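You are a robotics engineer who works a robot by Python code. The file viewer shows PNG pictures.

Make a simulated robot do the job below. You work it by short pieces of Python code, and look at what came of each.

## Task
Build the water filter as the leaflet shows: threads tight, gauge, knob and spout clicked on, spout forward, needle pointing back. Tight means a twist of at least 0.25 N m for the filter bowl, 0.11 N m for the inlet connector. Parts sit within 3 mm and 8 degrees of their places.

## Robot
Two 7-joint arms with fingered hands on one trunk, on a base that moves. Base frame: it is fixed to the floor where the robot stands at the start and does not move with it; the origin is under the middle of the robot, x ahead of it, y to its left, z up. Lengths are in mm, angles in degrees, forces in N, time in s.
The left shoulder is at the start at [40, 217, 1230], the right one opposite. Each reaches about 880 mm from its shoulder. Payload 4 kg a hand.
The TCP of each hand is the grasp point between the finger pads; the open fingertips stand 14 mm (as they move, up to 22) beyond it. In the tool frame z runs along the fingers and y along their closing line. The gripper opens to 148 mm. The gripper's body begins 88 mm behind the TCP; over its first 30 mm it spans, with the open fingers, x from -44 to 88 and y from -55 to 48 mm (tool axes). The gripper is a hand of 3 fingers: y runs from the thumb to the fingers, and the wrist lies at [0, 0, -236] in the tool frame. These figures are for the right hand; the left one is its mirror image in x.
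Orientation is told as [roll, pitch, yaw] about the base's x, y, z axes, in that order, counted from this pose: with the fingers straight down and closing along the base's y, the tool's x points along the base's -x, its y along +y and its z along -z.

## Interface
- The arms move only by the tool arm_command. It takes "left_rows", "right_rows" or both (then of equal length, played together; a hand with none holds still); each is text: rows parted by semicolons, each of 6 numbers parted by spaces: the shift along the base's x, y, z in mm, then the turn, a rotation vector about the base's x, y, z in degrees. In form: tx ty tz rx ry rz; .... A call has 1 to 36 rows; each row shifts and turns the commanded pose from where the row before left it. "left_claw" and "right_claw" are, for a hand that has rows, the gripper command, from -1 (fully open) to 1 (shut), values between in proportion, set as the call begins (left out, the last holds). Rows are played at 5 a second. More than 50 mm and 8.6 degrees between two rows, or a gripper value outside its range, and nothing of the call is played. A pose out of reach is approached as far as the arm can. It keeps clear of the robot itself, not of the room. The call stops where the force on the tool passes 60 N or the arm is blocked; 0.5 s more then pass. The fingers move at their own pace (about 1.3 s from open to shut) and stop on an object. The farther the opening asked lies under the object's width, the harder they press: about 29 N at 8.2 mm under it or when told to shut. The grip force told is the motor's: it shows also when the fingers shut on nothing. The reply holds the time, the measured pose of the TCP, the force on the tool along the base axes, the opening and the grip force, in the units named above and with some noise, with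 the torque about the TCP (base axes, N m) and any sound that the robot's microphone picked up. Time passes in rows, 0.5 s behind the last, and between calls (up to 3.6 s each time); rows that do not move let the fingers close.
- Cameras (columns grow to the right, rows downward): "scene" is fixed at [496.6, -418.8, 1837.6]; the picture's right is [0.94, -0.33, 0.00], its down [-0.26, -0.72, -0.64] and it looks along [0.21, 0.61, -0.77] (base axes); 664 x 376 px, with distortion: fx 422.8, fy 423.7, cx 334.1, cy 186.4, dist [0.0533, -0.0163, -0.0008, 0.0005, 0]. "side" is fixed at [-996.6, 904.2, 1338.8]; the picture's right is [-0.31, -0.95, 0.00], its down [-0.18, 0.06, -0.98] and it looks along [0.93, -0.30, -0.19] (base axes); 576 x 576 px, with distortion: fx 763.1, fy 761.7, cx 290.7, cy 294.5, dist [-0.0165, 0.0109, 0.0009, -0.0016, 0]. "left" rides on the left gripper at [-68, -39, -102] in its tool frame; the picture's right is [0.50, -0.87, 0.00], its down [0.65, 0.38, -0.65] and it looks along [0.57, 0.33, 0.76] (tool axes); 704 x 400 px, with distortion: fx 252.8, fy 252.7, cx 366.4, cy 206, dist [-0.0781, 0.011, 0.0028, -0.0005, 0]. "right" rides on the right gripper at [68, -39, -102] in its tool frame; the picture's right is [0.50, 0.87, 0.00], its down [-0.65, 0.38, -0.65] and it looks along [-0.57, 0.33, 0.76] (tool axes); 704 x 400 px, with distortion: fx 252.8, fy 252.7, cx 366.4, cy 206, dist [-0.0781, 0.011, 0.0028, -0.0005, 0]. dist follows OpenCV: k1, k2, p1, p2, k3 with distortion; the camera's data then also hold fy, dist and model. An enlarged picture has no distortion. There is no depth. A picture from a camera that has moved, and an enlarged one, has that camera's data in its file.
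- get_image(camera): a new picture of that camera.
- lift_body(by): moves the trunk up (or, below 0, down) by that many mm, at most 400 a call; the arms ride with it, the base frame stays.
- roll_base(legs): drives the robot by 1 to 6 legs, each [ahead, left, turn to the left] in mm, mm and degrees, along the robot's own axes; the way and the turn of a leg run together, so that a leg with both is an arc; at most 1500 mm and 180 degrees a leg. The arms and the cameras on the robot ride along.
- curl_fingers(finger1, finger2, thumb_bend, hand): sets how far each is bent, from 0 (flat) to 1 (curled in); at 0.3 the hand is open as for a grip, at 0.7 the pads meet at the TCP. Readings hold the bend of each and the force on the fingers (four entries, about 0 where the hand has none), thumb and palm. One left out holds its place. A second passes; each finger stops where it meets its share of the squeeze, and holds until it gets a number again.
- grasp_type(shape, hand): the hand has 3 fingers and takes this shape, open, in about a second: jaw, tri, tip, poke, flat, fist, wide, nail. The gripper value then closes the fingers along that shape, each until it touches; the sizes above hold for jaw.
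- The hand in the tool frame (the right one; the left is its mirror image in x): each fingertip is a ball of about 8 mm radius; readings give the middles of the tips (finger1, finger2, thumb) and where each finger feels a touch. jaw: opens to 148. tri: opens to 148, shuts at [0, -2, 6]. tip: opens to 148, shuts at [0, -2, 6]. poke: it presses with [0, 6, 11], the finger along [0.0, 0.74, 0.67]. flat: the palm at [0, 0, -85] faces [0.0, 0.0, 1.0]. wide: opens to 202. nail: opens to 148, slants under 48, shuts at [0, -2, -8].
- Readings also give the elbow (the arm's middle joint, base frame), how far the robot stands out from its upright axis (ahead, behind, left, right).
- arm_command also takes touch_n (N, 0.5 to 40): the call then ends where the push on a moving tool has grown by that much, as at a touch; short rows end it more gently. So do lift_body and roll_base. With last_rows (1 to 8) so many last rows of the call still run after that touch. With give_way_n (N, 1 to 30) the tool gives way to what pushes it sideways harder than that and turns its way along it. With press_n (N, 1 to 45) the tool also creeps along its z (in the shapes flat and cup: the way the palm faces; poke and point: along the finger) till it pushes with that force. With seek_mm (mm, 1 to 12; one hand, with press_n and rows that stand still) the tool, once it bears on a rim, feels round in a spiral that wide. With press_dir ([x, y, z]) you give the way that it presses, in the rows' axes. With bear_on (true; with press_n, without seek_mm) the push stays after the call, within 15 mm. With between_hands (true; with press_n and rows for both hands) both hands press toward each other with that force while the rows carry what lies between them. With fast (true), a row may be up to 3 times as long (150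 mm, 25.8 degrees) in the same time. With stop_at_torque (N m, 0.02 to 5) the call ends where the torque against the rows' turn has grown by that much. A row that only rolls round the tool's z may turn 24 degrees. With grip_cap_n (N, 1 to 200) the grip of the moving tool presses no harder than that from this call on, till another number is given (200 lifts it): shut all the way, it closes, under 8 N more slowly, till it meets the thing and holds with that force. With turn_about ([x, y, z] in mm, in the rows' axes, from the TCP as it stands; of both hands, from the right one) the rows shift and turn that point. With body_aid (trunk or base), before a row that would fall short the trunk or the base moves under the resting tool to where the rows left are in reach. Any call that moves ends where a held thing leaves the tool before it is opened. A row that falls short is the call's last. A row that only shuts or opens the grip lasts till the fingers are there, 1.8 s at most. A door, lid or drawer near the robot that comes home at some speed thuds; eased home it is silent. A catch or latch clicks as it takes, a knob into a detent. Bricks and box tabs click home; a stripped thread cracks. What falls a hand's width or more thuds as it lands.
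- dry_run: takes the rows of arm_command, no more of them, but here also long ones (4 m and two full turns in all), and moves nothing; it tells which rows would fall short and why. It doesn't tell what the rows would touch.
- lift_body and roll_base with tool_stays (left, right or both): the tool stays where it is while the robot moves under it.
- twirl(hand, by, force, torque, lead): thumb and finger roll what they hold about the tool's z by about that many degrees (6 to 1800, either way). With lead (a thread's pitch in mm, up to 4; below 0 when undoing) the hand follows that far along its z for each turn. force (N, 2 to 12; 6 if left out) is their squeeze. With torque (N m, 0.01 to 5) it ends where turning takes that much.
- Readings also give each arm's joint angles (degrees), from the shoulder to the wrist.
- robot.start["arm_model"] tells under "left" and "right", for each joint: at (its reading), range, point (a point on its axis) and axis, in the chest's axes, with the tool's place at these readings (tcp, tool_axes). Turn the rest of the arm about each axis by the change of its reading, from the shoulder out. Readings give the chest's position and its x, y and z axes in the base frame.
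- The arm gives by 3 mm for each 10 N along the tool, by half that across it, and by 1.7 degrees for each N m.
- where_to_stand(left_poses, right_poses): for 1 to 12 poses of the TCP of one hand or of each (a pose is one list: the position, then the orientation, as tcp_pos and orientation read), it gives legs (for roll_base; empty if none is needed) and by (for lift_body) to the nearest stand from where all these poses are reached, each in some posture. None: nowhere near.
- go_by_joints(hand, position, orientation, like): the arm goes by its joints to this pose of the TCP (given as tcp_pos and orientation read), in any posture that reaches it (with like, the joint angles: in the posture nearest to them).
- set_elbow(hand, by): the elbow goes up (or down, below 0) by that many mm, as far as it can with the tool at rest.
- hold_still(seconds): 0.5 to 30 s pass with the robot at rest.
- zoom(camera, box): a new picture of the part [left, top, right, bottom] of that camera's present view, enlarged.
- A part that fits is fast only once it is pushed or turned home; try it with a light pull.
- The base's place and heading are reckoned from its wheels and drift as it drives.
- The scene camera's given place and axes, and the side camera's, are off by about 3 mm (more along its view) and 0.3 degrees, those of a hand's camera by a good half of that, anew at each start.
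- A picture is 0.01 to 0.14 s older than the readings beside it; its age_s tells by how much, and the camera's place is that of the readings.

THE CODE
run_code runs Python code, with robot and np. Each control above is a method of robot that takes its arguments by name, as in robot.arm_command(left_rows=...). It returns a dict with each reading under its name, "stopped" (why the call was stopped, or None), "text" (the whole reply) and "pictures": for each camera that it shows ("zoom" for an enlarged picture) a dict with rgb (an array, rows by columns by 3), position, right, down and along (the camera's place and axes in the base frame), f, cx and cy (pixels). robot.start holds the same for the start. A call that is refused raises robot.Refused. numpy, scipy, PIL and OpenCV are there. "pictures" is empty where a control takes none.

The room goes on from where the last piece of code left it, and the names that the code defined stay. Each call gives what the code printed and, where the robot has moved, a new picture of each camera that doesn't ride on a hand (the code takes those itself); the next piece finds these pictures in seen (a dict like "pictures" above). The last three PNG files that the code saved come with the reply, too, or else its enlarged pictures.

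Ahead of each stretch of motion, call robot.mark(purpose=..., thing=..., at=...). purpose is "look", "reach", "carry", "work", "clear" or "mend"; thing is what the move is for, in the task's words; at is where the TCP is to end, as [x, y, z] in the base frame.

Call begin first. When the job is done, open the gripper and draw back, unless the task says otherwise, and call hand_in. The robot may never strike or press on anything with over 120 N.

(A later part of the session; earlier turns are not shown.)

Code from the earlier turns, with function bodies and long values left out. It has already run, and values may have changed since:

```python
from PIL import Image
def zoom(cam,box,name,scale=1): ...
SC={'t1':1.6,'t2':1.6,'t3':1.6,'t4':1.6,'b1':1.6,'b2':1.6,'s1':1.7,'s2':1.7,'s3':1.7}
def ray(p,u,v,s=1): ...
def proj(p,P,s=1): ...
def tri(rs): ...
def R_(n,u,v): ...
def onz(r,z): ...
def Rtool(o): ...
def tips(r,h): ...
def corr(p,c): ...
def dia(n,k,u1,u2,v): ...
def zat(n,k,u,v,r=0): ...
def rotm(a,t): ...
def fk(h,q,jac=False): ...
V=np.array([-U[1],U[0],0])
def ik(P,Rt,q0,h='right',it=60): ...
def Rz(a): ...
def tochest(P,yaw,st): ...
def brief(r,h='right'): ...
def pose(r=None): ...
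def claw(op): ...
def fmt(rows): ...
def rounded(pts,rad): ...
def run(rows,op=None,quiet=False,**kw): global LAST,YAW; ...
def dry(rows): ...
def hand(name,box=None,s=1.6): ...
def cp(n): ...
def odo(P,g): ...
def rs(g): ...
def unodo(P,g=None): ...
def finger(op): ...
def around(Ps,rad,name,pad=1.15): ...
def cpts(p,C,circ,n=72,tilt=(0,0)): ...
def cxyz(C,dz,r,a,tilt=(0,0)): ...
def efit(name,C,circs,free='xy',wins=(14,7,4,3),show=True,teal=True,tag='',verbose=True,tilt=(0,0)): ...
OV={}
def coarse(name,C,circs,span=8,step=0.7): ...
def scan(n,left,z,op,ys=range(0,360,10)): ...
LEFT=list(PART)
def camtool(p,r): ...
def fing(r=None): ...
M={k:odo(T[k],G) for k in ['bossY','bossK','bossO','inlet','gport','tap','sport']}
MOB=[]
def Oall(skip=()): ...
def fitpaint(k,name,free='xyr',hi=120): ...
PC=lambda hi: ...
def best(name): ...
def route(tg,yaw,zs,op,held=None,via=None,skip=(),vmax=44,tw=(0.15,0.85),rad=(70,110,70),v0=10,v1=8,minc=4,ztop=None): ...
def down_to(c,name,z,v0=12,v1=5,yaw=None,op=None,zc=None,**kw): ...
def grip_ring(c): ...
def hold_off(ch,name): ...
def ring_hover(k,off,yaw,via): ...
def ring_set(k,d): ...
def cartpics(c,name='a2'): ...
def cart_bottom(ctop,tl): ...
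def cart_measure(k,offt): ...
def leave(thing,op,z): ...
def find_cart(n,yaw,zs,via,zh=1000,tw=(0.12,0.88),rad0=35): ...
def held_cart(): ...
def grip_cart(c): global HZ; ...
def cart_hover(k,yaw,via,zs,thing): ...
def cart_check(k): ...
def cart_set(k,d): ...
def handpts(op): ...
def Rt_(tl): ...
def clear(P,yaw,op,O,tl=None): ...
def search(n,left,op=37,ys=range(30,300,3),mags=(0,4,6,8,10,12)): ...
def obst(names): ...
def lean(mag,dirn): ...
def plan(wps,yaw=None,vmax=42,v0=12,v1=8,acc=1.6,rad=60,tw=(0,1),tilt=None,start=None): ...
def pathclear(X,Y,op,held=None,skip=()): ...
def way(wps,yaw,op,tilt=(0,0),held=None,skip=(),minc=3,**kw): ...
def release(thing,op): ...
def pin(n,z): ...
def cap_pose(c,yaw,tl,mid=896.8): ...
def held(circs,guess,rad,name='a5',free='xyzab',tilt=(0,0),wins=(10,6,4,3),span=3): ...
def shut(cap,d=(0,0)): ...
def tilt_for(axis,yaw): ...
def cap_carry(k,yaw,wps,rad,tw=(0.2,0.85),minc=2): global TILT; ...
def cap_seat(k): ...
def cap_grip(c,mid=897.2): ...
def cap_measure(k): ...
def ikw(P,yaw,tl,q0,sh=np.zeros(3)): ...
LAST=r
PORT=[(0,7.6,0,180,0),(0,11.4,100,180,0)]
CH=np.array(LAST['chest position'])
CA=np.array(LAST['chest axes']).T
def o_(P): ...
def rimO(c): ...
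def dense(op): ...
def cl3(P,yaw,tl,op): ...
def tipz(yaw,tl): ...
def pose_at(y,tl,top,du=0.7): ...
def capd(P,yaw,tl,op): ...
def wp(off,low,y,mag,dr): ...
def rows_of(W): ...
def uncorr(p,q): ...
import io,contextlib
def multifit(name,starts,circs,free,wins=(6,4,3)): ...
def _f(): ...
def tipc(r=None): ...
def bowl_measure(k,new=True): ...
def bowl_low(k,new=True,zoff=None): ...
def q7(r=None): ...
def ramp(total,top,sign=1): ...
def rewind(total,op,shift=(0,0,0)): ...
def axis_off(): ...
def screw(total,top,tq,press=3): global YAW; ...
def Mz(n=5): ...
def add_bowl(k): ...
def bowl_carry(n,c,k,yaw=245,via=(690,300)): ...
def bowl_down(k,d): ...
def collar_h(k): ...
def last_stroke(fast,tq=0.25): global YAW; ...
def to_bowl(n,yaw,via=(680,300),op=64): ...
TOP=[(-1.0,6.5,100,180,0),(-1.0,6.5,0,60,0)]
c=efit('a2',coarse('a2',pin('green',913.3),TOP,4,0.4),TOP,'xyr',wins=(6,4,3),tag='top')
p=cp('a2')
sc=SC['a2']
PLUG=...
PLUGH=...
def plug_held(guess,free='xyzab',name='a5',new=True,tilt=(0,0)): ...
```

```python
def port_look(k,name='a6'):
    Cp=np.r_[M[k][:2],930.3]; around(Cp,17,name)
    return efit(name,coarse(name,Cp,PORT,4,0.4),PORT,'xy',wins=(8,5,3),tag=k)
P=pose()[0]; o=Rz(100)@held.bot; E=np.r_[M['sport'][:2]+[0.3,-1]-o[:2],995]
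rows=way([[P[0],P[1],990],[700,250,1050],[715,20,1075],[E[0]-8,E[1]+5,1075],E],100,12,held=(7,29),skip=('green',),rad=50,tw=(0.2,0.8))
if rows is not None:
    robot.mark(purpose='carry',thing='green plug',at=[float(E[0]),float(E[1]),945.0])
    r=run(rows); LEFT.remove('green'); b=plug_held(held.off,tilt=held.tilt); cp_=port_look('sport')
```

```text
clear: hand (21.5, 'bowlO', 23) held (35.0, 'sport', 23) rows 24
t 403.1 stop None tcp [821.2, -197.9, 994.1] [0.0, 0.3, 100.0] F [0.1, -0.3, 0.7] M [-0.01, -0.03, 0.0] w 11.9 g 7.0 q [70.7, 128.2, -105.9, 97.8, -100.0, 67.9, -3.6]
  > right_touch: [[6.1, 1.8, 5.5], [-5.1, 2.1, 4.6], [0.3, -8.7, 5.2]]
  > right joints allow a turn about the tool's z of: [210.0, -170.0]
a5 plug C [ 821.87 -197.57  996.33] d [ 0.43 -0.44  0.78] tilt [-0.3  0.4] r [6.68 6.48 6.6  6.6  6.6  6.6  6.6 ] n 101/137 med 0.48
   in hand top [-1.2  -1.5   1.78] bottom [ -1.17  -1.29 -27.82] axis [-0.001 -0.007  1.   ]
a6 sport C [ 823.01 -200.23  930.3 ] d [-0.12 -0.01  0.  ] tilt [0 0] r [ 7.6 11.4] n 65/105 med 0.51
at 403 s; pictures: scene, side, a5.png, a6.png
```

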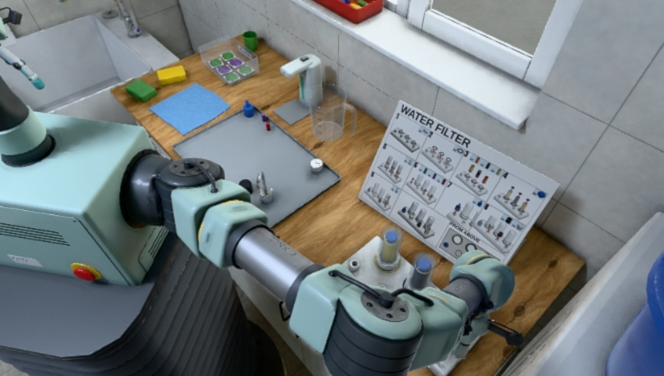

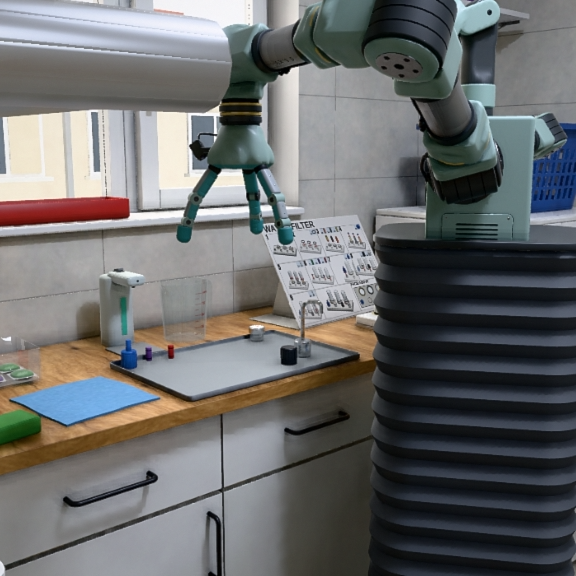

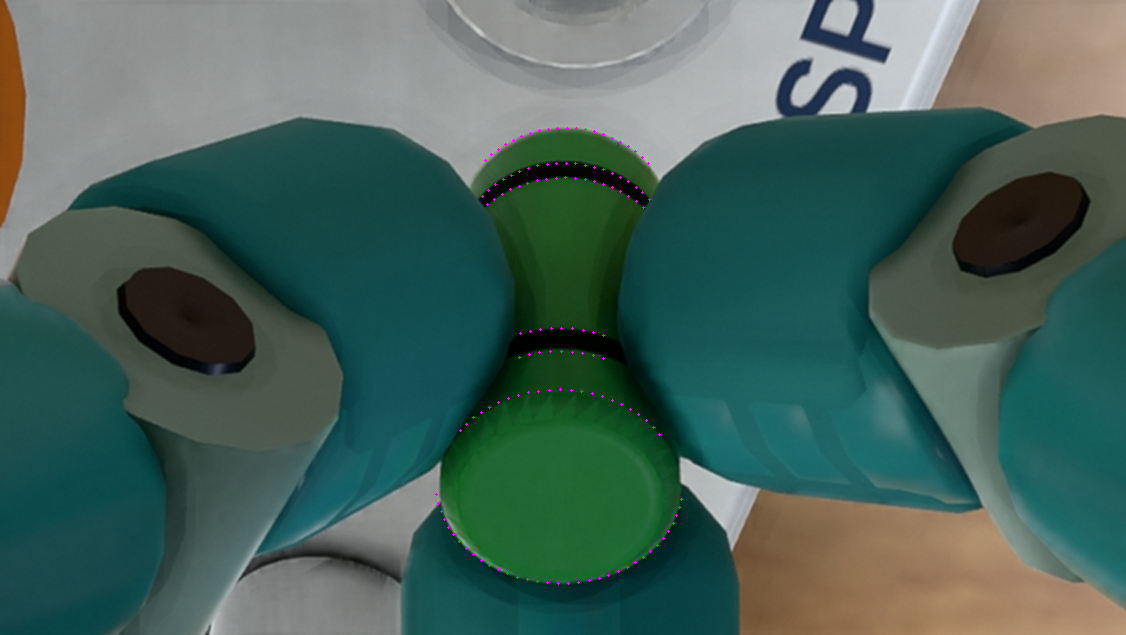

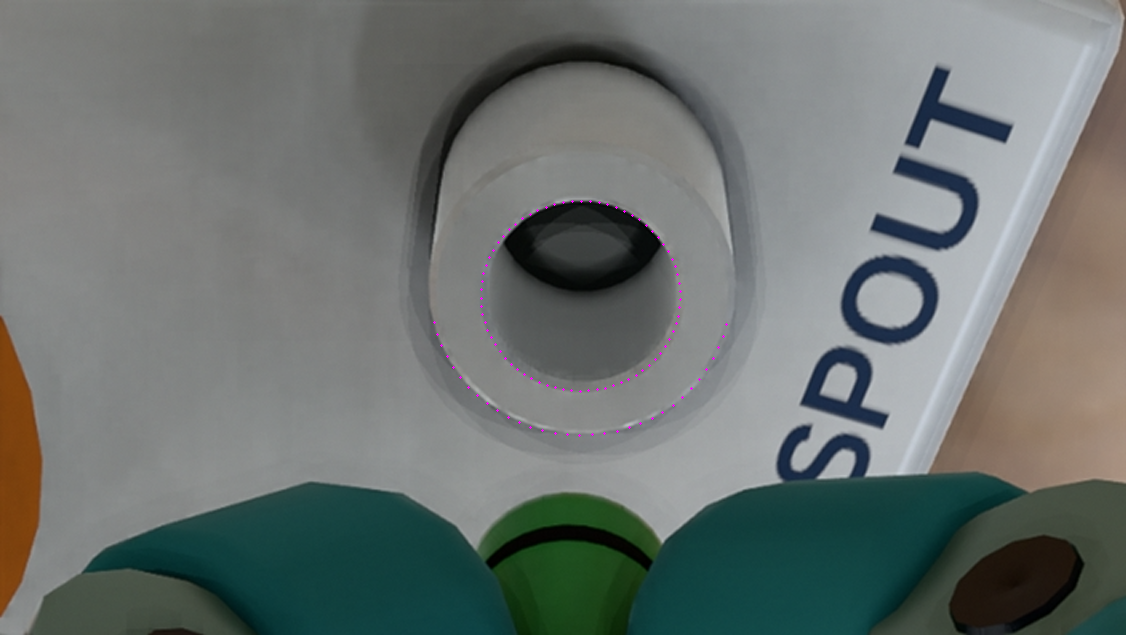

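```python
PN=[(0,7.5,0,60,0),(-18.3,12,0,65,0)]
c2=efit('a6',cp_,PN,'r',wins=(8,5,3),tag='near',show=False); PN=[(0,float(efit.r[0]),0,60,0),(-18.3,float(efit.r[1]),0,65,0)]
P,R=pose(); P2=best('a6')[1]; print(P,P2,best('a5')[1])
zt=(P[2]+P2[2]+best('a5')[1][2])/3
cp2=efit('a6',cp_+[0,0,P2[2]-zt],PORT,'xy',wins=(8,5,3),show=False)
bot=np.array([-1.0,-0.9,-28.6]); d=cp2-(P2+R.apply(bot)); print(d)
s=np.array([6,9,9,6.]); s*=(-d[2]-5)/s.sum()
r=run([[d[0]*.55,d[1]*.55,-s[0],0,0,0],[d[0]*.45,d[1]*.45,-s[1],0,0,0],[0,0,-s[2],0,0,0],[0,0,-s[3],0,0,0]])
def plug_vs_port(k,top):
    P,R=pose(); OV.clear(); around([P+R.apply(top),np.r_[M[k][:2],912]],13,'a5'); P2=best('a5')[1]; zt=(P[2]+P2[2])/2
    ch=efit('a5',coarse('a5',P2+R.apply(top),PLUGH[:2],2,0.25),PLUGH,'xyab',wins=(8,5,3),tag='plug',teal=False,tilt=held.tilt); b=cxyz(ch,-29.6,0,np.zeros(1),efit.tilt)[0]
    Cp=np.r_[b[:2],930.3+P2[2]-zt]; cq=efit('a5',coarse('a5',Cp,PN,2.5,0.25),PN,'xy',wins=(6,4,3),tag=k)
    print('port - plug bottom',(cq-b).round(2)); return cq-b
d=plug_vs_port('sport',np.array([-0.8,-1,1.0]))
```

```text
a6 near C [ 823.01 -200.23  930.3 ] d [0. 0. 0.] tilt [0 0] r [ 7.57 11.52] n 46/52 med 0.42
[ 821.2 -197.9  994.1] [ 820.1882474  -196.65918189  994.54587076] [ 820.1882474  -196.65918189  994.54587076]
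a6  C [ 823.04 -200.28  930.45] d [ 0.03 -0.05  0.  ] tilt [0 0] r [ 7.6 11.4] n 65/105 med 0.51
[  1.7669325   -2.64534408 -35.50287518]
t 404.4 stop None tcp [821.4, -199.1, 963.1] [0.0, 0.3, 100.0] F [-0.7, -0.9, -0.8] M [0.01, -0.04, -0.02] w 11.9 g 6.9 q [73.7, 125.8, -111.9, 95.2, -99.9, 63.8, -2.5]
  > right_touch: [[6.7, 2.2, 5.1], [-4.9, 2.1, 4.3], [0.9, -7.7, 5.1]]
  > right joints allow a turn about the tool's z of: [210.0, -170.0]
a5 plug C [ 823.98 -199.29  964.95] d [ 0.12 -0.02  0.  ] tilt [-0.7 -0. ] r [6.68 6.48 6.6  6.6  6.6  6.6  6.6 ] n 99/137 med 0.42
a5 sport C [ 823.26 -200.59  930.72] d [0.01 0.08 0.  ] tilt [0 0] r [ 7.57 11.52] n 46/52 med 0.48
port - plug bottom [-0.74 -0.92 -4.63]
at 404 s; pictures: scene, side, a5.png
```

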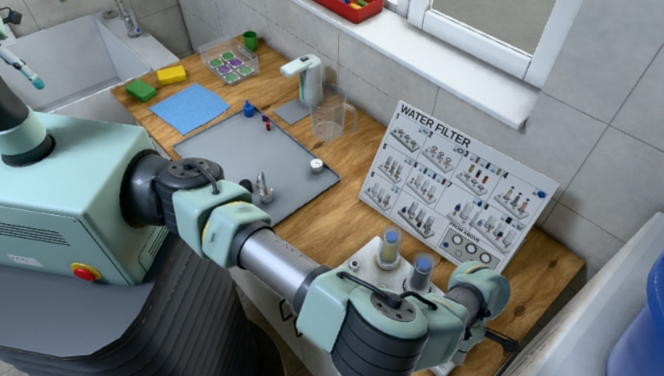

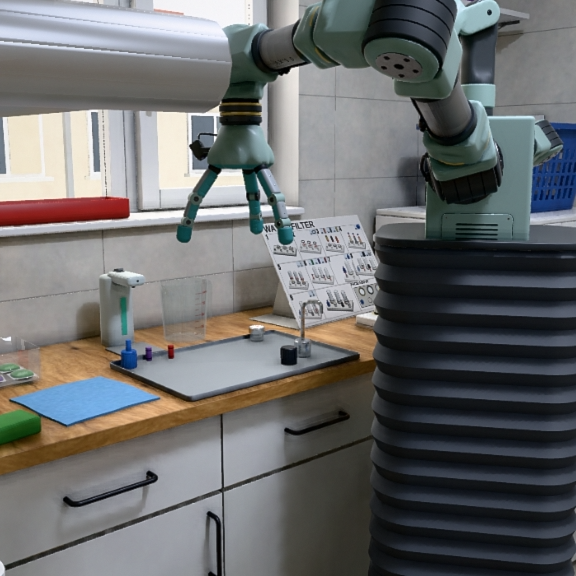

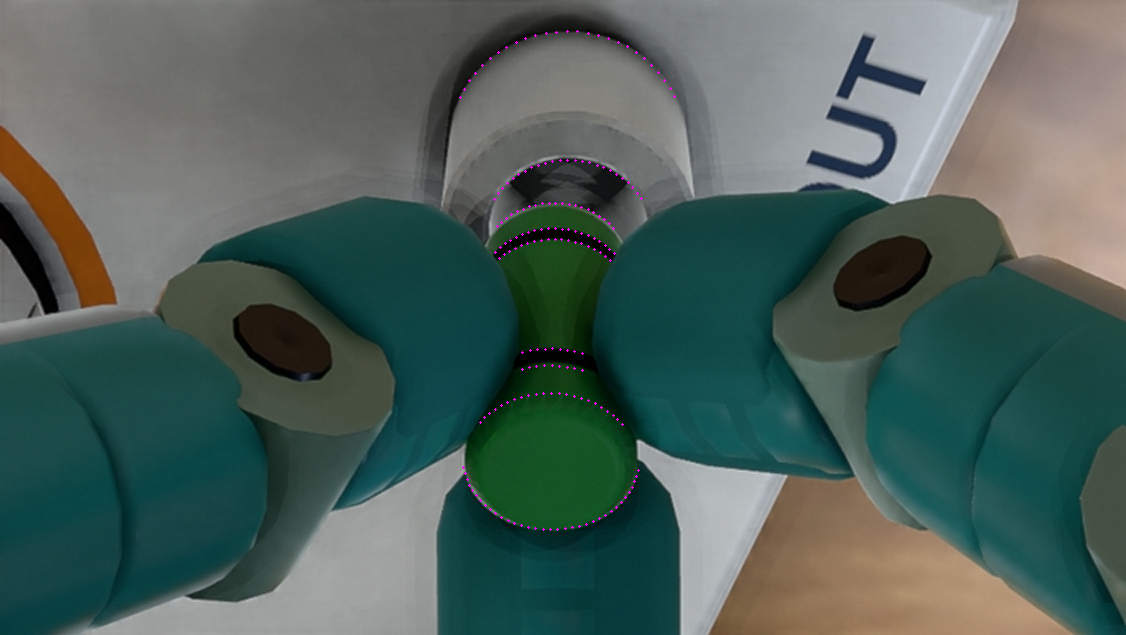

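```python
r=run([[d[0],d[1],-1.5,0,0,0]]+[[0,0,-2,0,0,0]]*2+[[0,0,-3,0,0,0]]*3+[[0,0,-2,0,0,0]]*2,touch_n=4); fing()
P,R=pose(); around([P,np.r_[M['sport'][:2],912]],16,'a5')
```

```text
t 406.5 stop None tcp [821.5, -200.3, 944.0] [0.0, 0.3, 100.0] F [0.3, 0.8, 0.4] M [0.04, -0.01, -0.04] w 11.9 g 7.0 q [76.8, 124.9, -115.7, 94.0, -100.9, 62.3, -1.9]
  > right_touch: [[5.9, 3.1, 5.1], [-4.9, 1.9, 4.8], [-0.6, -8.1, 5.1]]
  > right joints allow a turn about the tool's z of: [210.0, -170.0]
   tips [[10.1, 6.0, 4.7], [-10.0, 5.8, 5.1], [-0.4, -13.3, 4.9]] ff [5.5, 5.7, 0.0, 0.0, 6.2, 0.0]
at 407 s; pictures: scene, side, a5.png
```

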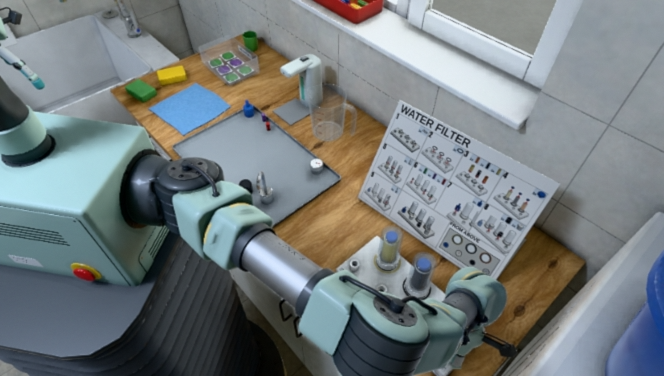

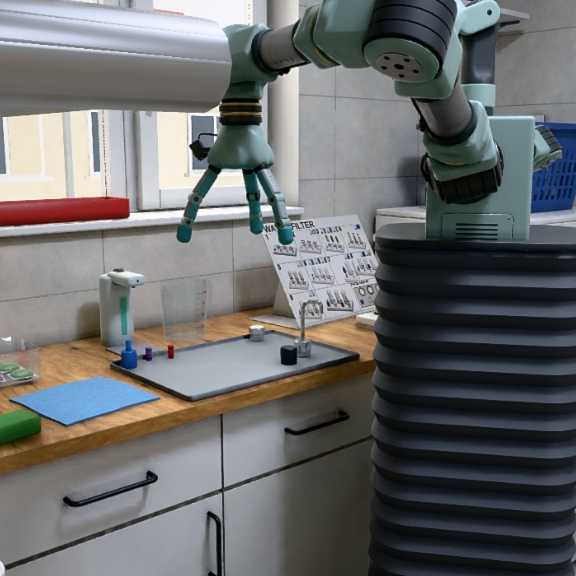

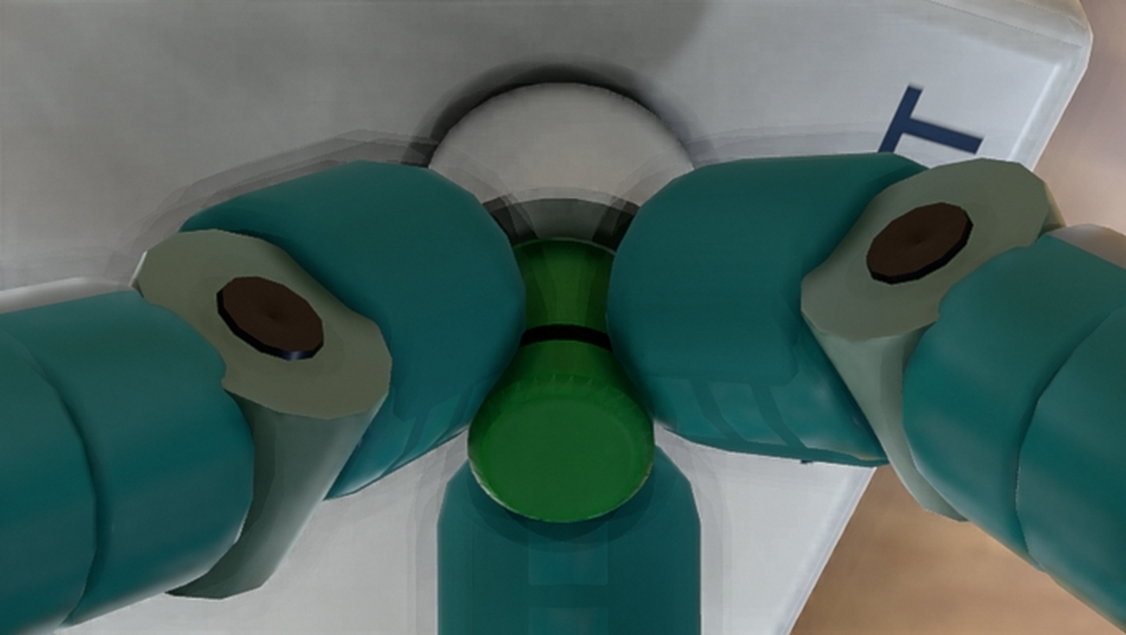

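```python
release('green plug',24)
def plug_seat(k):
    OV.clear(); Cp=np.r_[M[k][:2],930.3]; around([Cp+[0,0,14],Cp-[0,0,18]],14,'a5'); P,R=pose(); P2=best('a5')[1]
    cq=efit('a5',coarse('a5',Cp+[0,0,(P2[2]-P[2])/2],PN[1:],3,0.3),PN[1:],'xy',wins=(6,4,3),tag=k)
    with contextlib.redirect_stdout(io.StringIO()): ch,_=multifit('a5',[(cq+[0,0,h],(0,0)) for h in range(-2,17,2)],PLUGH[:2],'z')
    ch=efit('a5',ch,PLUGH[:2],'xyz',wins=(4,3),tag='plug top',teal=False); print('plug top over port',(ch-cq).round(1)); return ch-cq
M['sport'][:2]=[822.9,-200.2]; plug_seat('sport')
```

```text
> right_mean force: [0.07, 0.1, 0.27]
  > right joints allow a turn about the tool's z of: [210.0, -170.0]
a5 sport C [ 822.21 -199.47  931.17] d [-0.09 -0.17  0.  ] tilt [0 0] r [11.52] n 26/27 med 0.25
a5 plug top C [ 822.04 -199.23  941.  ] d [-0.18  0.24 -0.41] tilt [0 0] r [6.68 6.48] n 44/58 med 0.62
plug top over port [-0.2  0.2  9.8]
at 408 s; pictures: scene, side, a5.png
```

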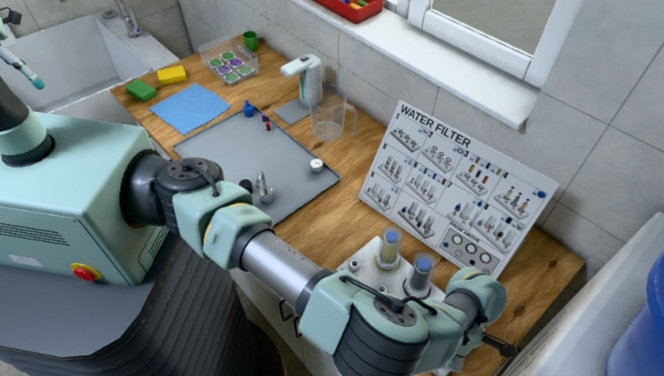

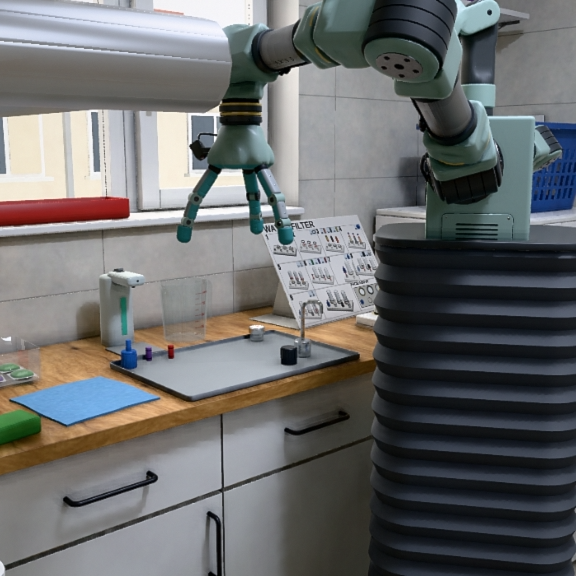

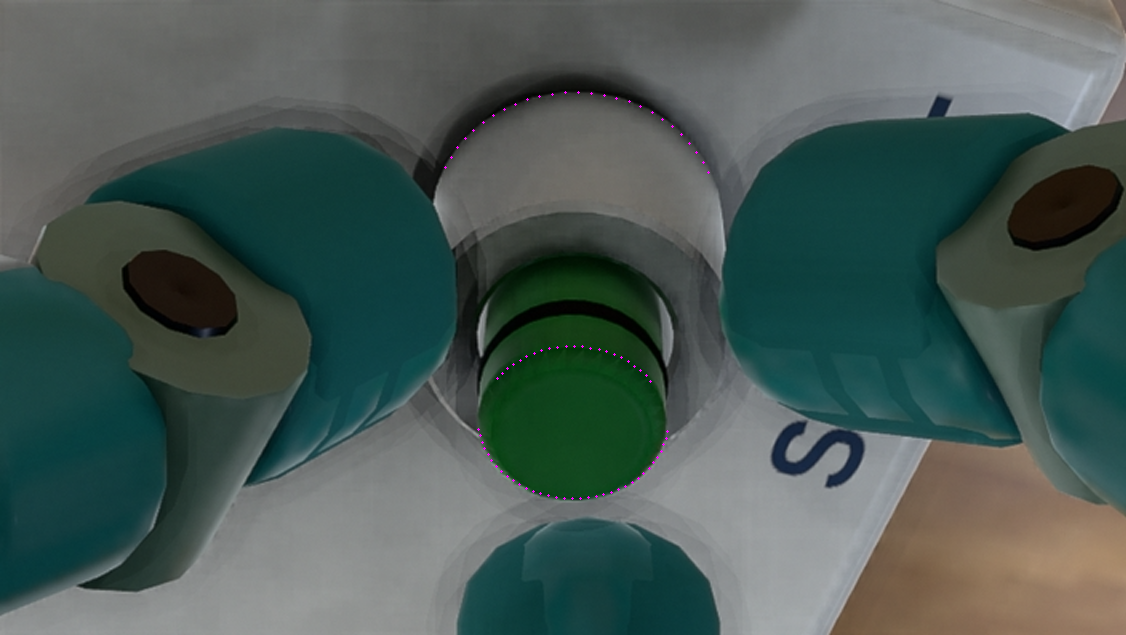

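```python
p=cp('a6'); sc=SC['a6']; c=np.array([823.01,-200.23,930.3]); cdir=np.array(p['position'])[:2]-c[:2]; cdir/=np.linalg.norm(cdir)
for rr in (6.8,7.0,7.2):
    zs=np.arange(-34,1,0.05); uv=proj(p,np.array([np.r_[c[:2]-rr*cdir,c[2]+z] for z in zs]),sc); print(rr,'floor',zs[np.abs(uv[:,1]-291).argmin()].round(2),'chamfer',zs[np.abs(uv[:,1]-380).argmin()].round(2))
zoom('scene',[360,95,560,290],'b1',1.6); hand('a1')
import os; print(sorted(f for f in os.listdir('.') if f.endswith('png')))
```

```text
6.8 floor -16.7 chamfer -0.2
7.0 floor -17.15 chamfer -0.6
7.2 floor -17.6 chamfer -1.0
['a1.png', 'a2.png', 'a3.png', 'a4.png', 'a5.png', 'a6.png', 'b1.png', 'b2.png', 'base.png', 'h1.png', 'h2.png', 'h3.png', 'l1.png', 'l2.png', 'l3.png', 'l4.png', 'l5.png', 'l6.png', 'leaf.png', 'left0.png', 'lf1.png', 'lf3.png', 'lf4.png', 'p1.png', 'p2.png', 'p3.png', 'r1.png', 'r2.png', 'r3.png', 'right0.png', 's1.png', 's2.png', 's3.png', 't1.png', 't2.png', 't3.png', 't4.png', 't5.png', 'tray.png', 'tray2.png', 'x1.png', 'x2.png', 'x3.png']
at 408 s; pictures: b1.png, a1.png
```

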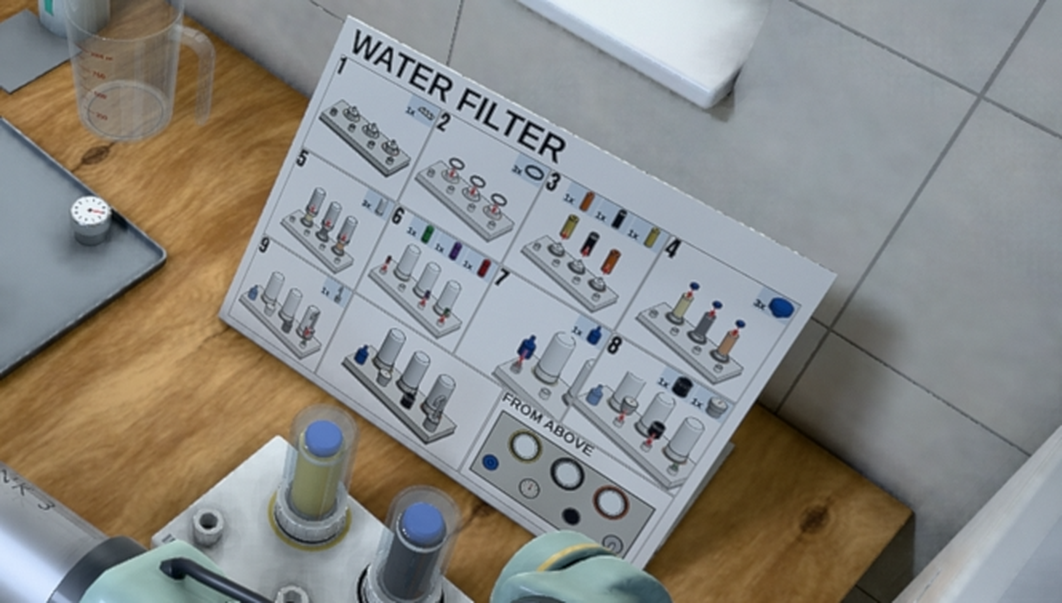

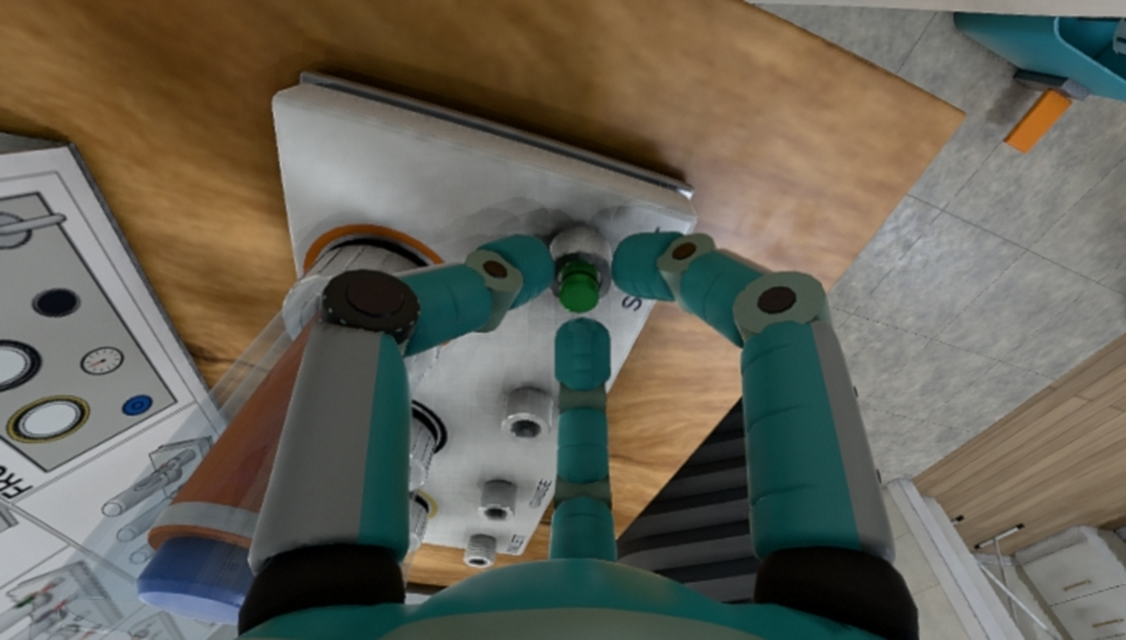

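```python
fs=['l1','l2','l3','l4','l5','l6','p1','p2','p3','x1','x2','x3']
W=Image.new('RGB',(1500,1140))
for i,f in enumerate(fs):
    im=Image.open(f+'.png').convert('RGB'); im.thumbnail((375,380)); W.paste(im,((i%4)*375,(i//4)*380))
W.save('sheet.png')
```

```text
at 408 s; pictures: sheet.png
```

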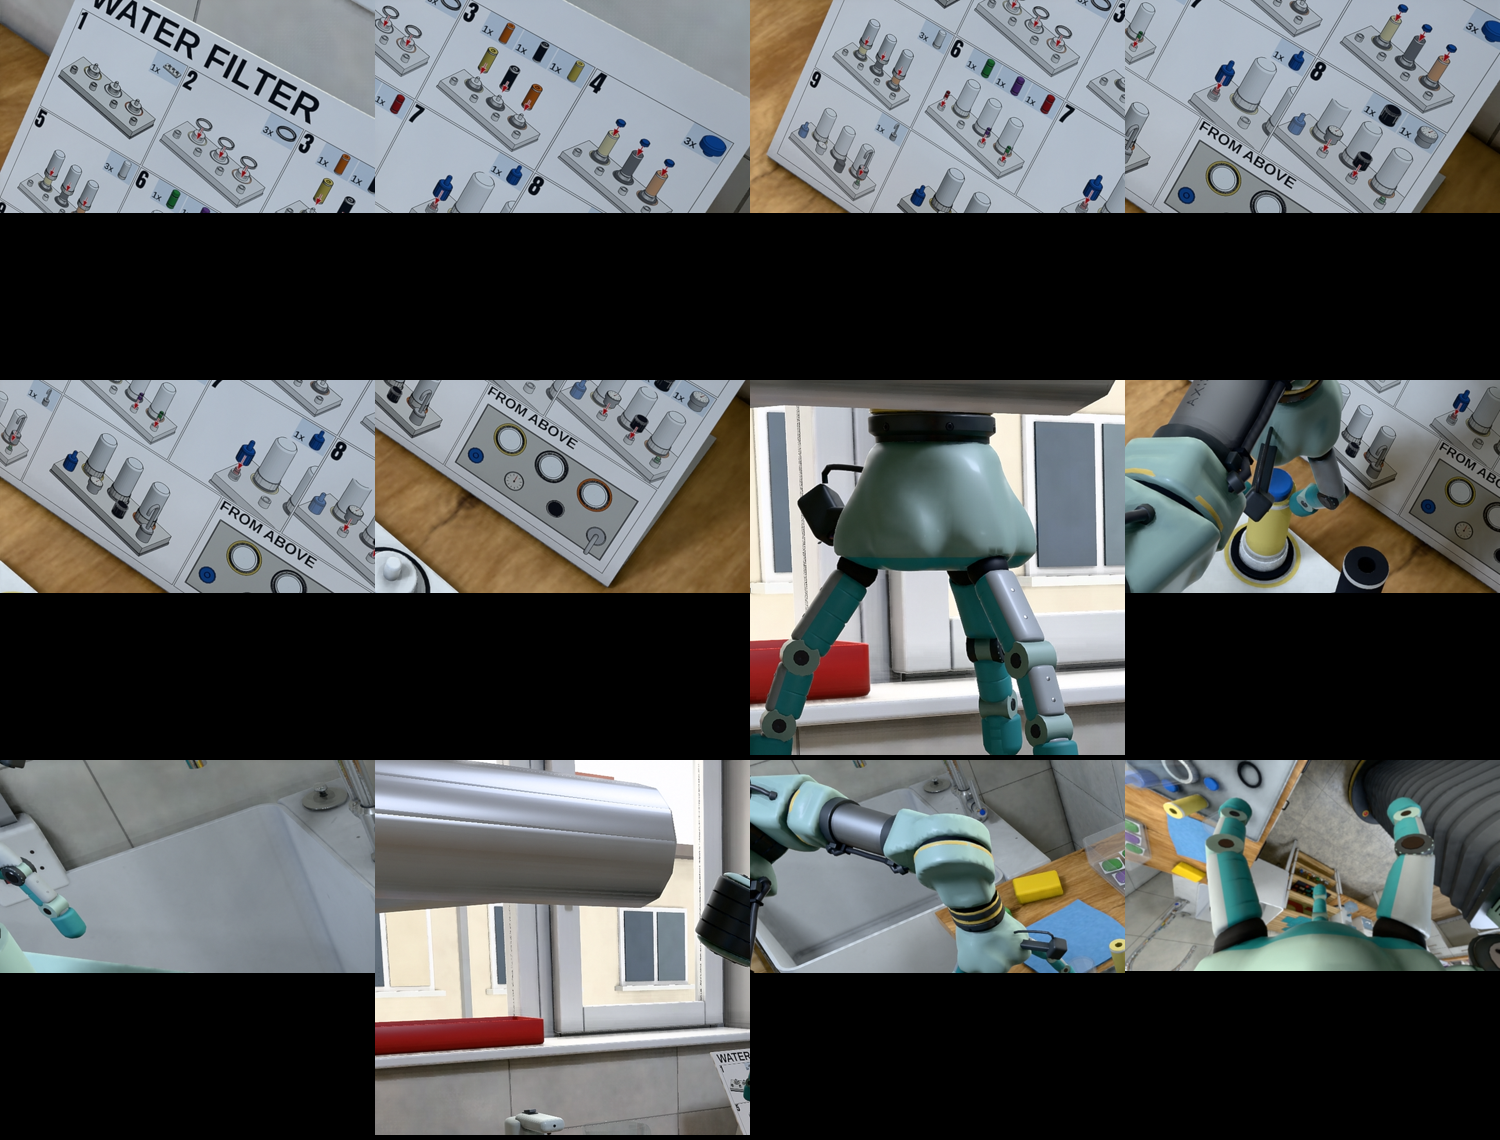

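```python
zoom('scene',[446,190,530,255],'b1',2.0); zoom('scene',[400,160,470,215],'b2',2.0)
```

```text
at 408 s; pictures: b1.png, b2.png
```

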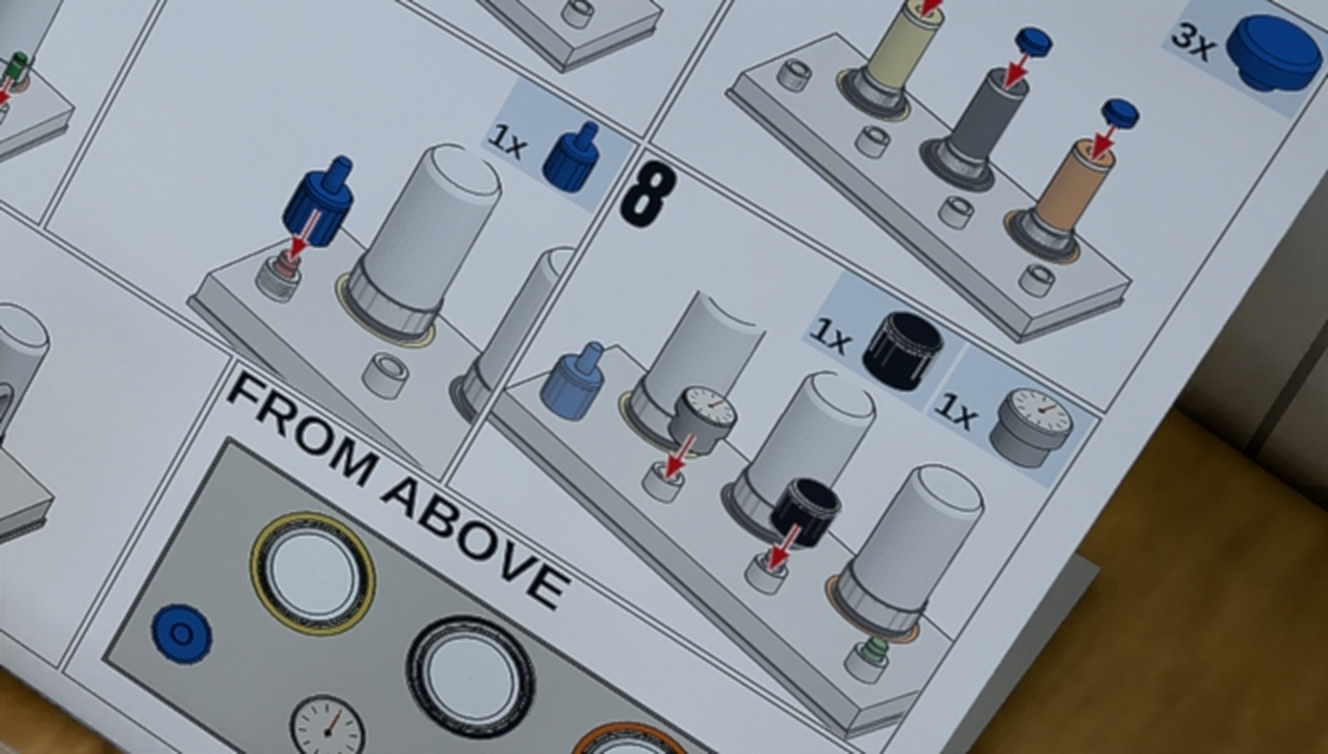

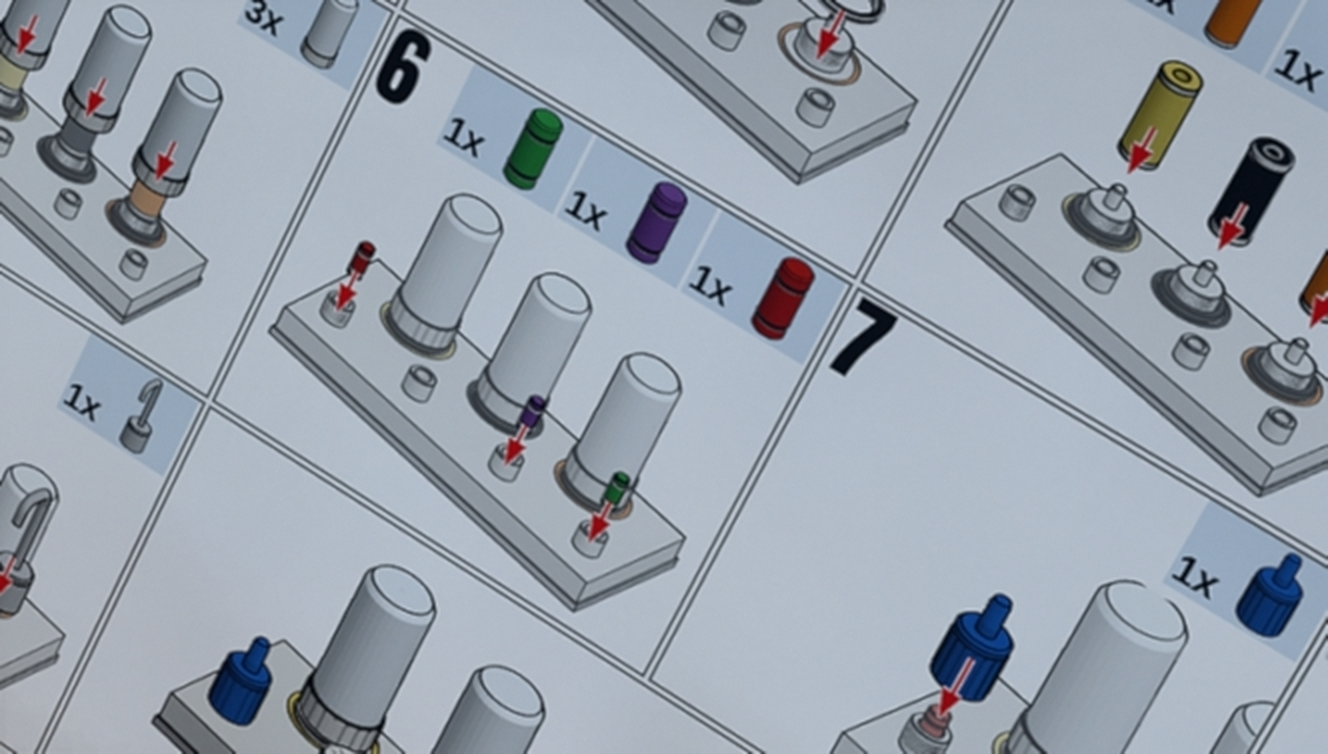

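```python
MOB.append((*M['sport'][:2],6.8,941,'plugG'))
print(CH,CA)
qq=np.array(LAST['right_joint angles'])
print(robot.where_to_stand(right_poses=[[*pin('purple',914),0,0,50],[*pin('red',914),0,0,105],[*pin('conn',912),0,0,90],[*M['sport'][:2],935,0,0,60],[*M['inlet'][:2],935,0,0,0],[*M['inlet'][:2],1075,0,0,100]])['text'])
for n,P,y in (('purple',pin('purple',914),50),('red',pin('red',914),105),('conn',pin('conn',912),90),('sport',np.r_[M['sport'][:2],935],60),('inlet',np.r_[M['inlet'][:2],935],0)):
    for s in (110,140):
        sh=np.array([427,49,1312])+s*V; w=P+[0,0,236]-sh; print(n,s,'wrist dist %.0f'%np.linalg.norm(w),end='; ')
    print()
```

```text
[ 220.4  129.7 1317.7] [[ 5.074e-01 -8.617e-01  1.100e-03]
 [ 8.617e-01  5.074e-01  1.700e-03]
 [-2.100e-03  1.000e-04  1.000e+00]]
legs: [[75.0, 75.0, 0.0], [0.0, 0.0, 15.0]]
by: -100.0
purple 110 wrist dist 618; purple 140 wrist dist 599; 
red 110 wrist dist 576; red 140 wrist dist 558; 
conn 110 wrist dist 645; conn 140 wrist dist 624; 
sport 110 wrist dist 579; sport 140 wrist dist 604; 
inlet 110 wrist dist 372; inlet 140 wrist dist 390;
at 408 s; pictures: scene, side
```

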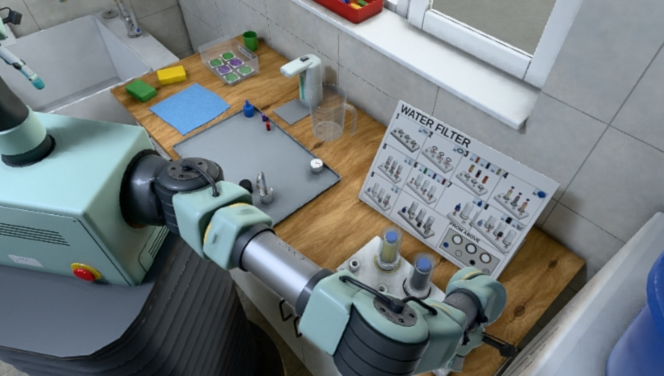

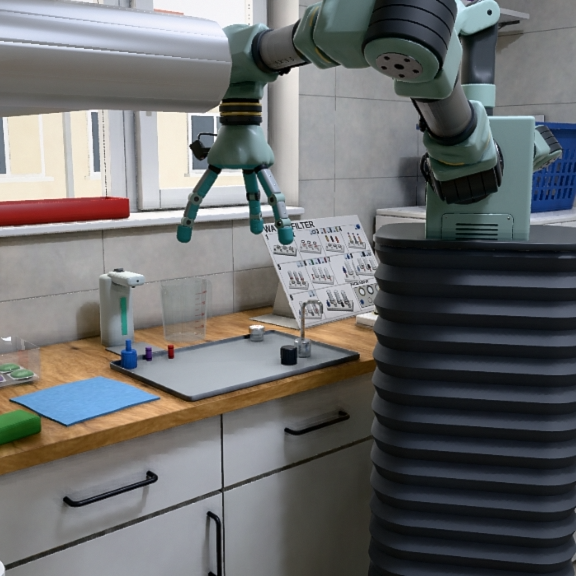

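```python
P=pose()[0]; B=pin('red',948)
rows=way([[P[0],P[1],1000],[P[0]-22,P[1]+8,1072]],100,24,rad=30,v0=8,v1=14,skip=('plugG',))
if rows is not None:
    r=run(rows)
    robot.mark(purpose='reach',thing='red plug',at=[float(B[0]),float(B[1]),914.0])
    r=robot.roll_base(legs=[[84,112,0]]); LAST=r; brief(r); print([ln for ln in r['text'].split('\n') if ln.startswith(('robot x','trunk','chest pos'))], r['stopped'])
```

```text
clear: hand (1.8, 'sport', 0) held (999, '', 0) rows 7
at 408 s; pictures: scene, side
```

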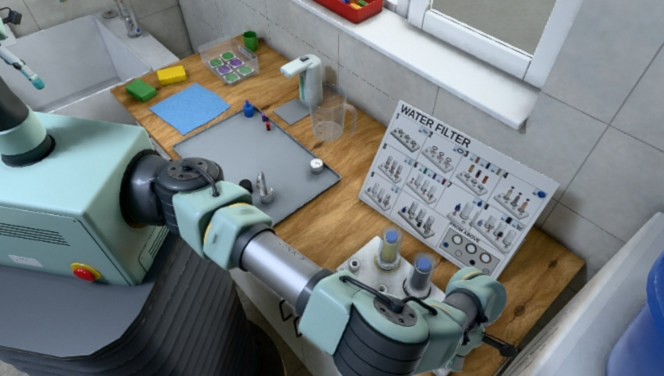

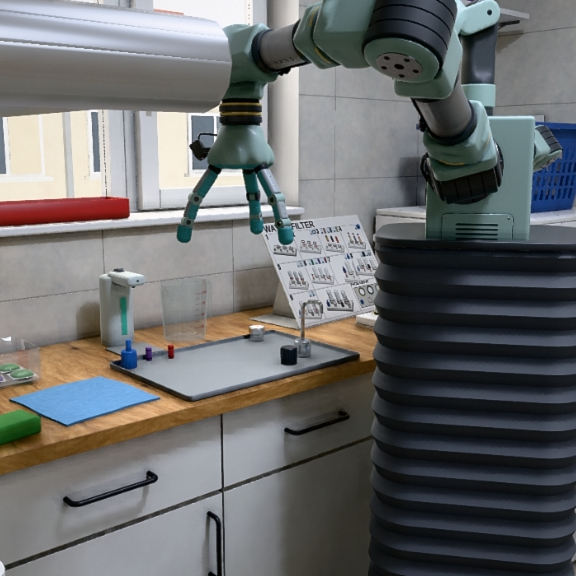

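```python
rows=way([[P[0],P[1],1000],[P[0]-22,P[1]+8,1072]],100,24,rad=30,v0=8,v1=14,skip=('plugG','sport'))
if rows is not None:
    r=run(rows)
    robot.mark(purpose='reach',thing='red plug',at=[float(B[0]),float(B[1]),914.0])
    r=robot.roll_base(legs=[[84,112,0]]); LAST=r; brief(r); print([ln for ln in r['text'].split('\n') if ln.startswith(('robot x','trunk','chest pos'))], r['stopped'])
    OV.clear(); 
    for k in ('inlet','gport'):
        try: print(k,M[k][:2],port_look(k,'a6').round(1))
        except Exception as e: print(k,e)
```

```text
clear: hand (16.7, 'bowlO', 0) held (999, '', 0) rows 7
t 409.6 stop None tcp [797.7, -193.0, 1073.3] [0.3, -0.2, 99.9] F [0.9, -0.9, 0.4] M [0.0, 0.02, -0.01] w 24.7 g 0.0 q [63.3, 135.5, -93.4, 104.2, -96.9, 75.8, -7.0]
  > right joints allow a turn about the tool's z of: [210.0, -160.0]
t 411.8 stop None tcp [746.8, -65.8, 1071.5] [0.2, -0.1, 99.9] F [0.4, 0.1, -0.7] M [0.01, -0.01, -0.03] w 24.7 g 0.1 q [63.2, 135.5, -93.4, 104.3, -97.0, 75.7, -6.9]
['trunk travel left (down, up): [-487.0, 19.0]', 'robot x, y, heading: [166.8, 260.2, 59.8]', 'chest position: [167.9, 258.3, 1316.9]'] None
a6 inlet C [716.64  54.77 930.3 ] d [-0.04  0.18  0.  ] tilt [0 0] r [ 7.6 11.4] n 45/105 med 0.51
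inlet [715.88251679  56.19309944] [716.6  54.8 930.3]
a6 gport C [750.96 -28.34 930.3 ] d [0.13 0.12 0.  ] tilt [0 0] r [ 7.6 11.4] n 81/105 med 0.45
gport [750.83433371 -27.25973652] [751.  -28.3 930.3]
at 412 s; pictures: scene, side, a6.png
```

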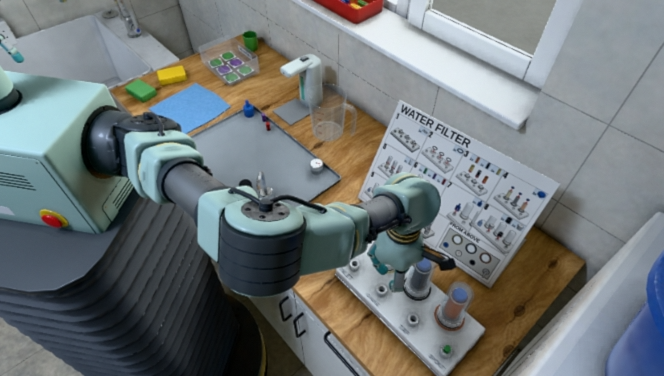

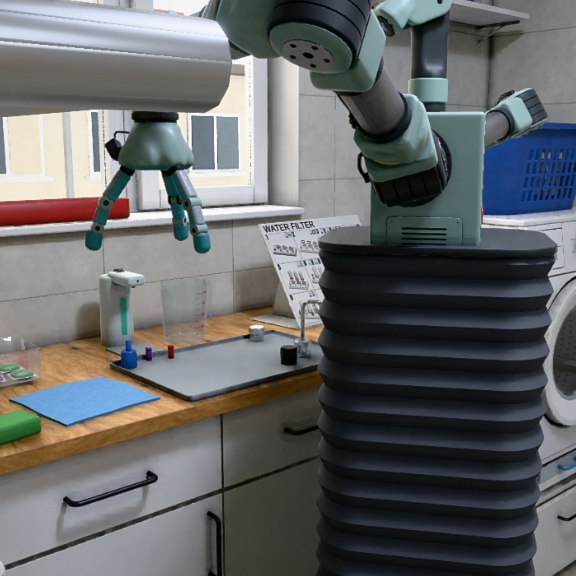

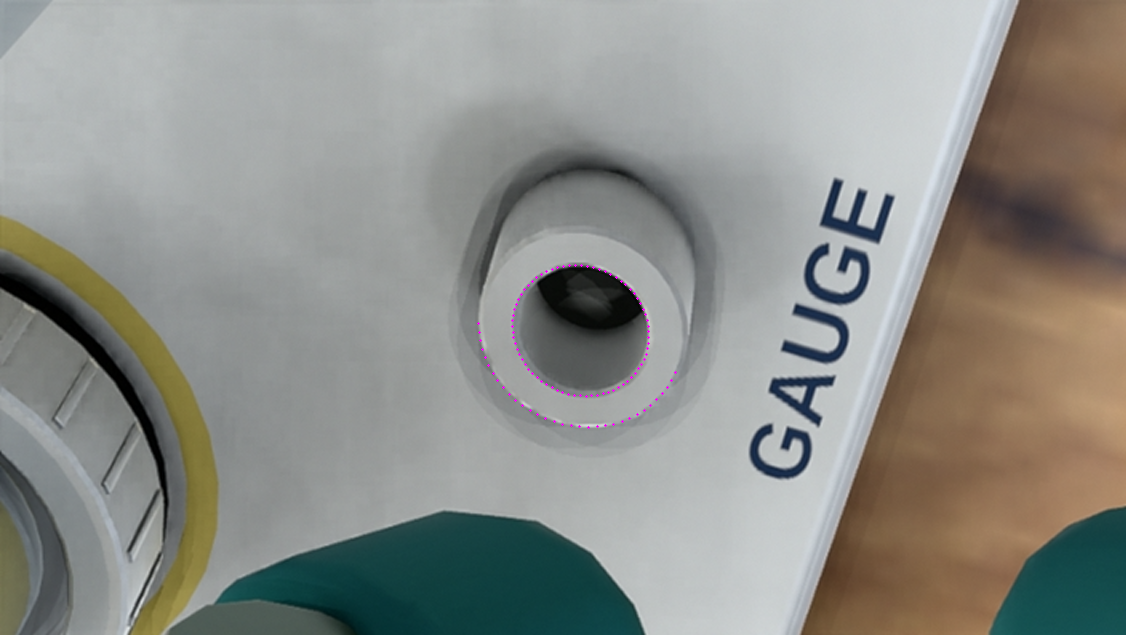

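```python
M['inlet'][:2]=[716.5,55.0]; M['gport'][:2]=[751.0,-28.3]; M['tap'][:2]+=[0.6,-1.2]
def plug_find(n):
    OV.clear(); around([pin(n,913),pin(n,884)],12,'a2'); P,R=pose(); P2=best('a2')[1]
    c=coarse('a2',pin(n,913.3)+[0,0,(P2[2]-P[2])/2],PLUG,4,0.4)
    return efit('a2',c,PLUG,'xy',wins=(6,4,3),tag=n)
B=pin('red',948)
rows=way([[690,280,1070],[B[0]-5,B[1]-25,1030],[B[0],B[1],985],B],105,26,rad=60,v0=14,tw=(0.1,0.8))
if rows is not None:
    r=run(rows); c=plug_find('red')
```

```text
clear: hand (16.7, 'dispenser', 21) held (999, '', 0) rows 22
t 417.4 stop None tcp [642.6, 640.9, 947.3] [-0.1, 0.0, 105.0] F [0.0, 0.2, -1.4] M [0.04, 0.03, 0.0] w 24.7 g 0.1 q [66.5, 31.5, -72.3, 76.9, -145.8, 109.2, 51.6]
  > right joints allow a turn about the tool's z of: [130.0, -240.0]
a2 red C [646.07 638.9  912.7 ] d [ 0.07 -0.11  0.  ] tilt [0 0] r [6.68 6.48 6.6  6.6  6.6  6.6  6.6 ] n 113/195 med 0.81
at 417 s; pictures: scene, side, a2.png
```

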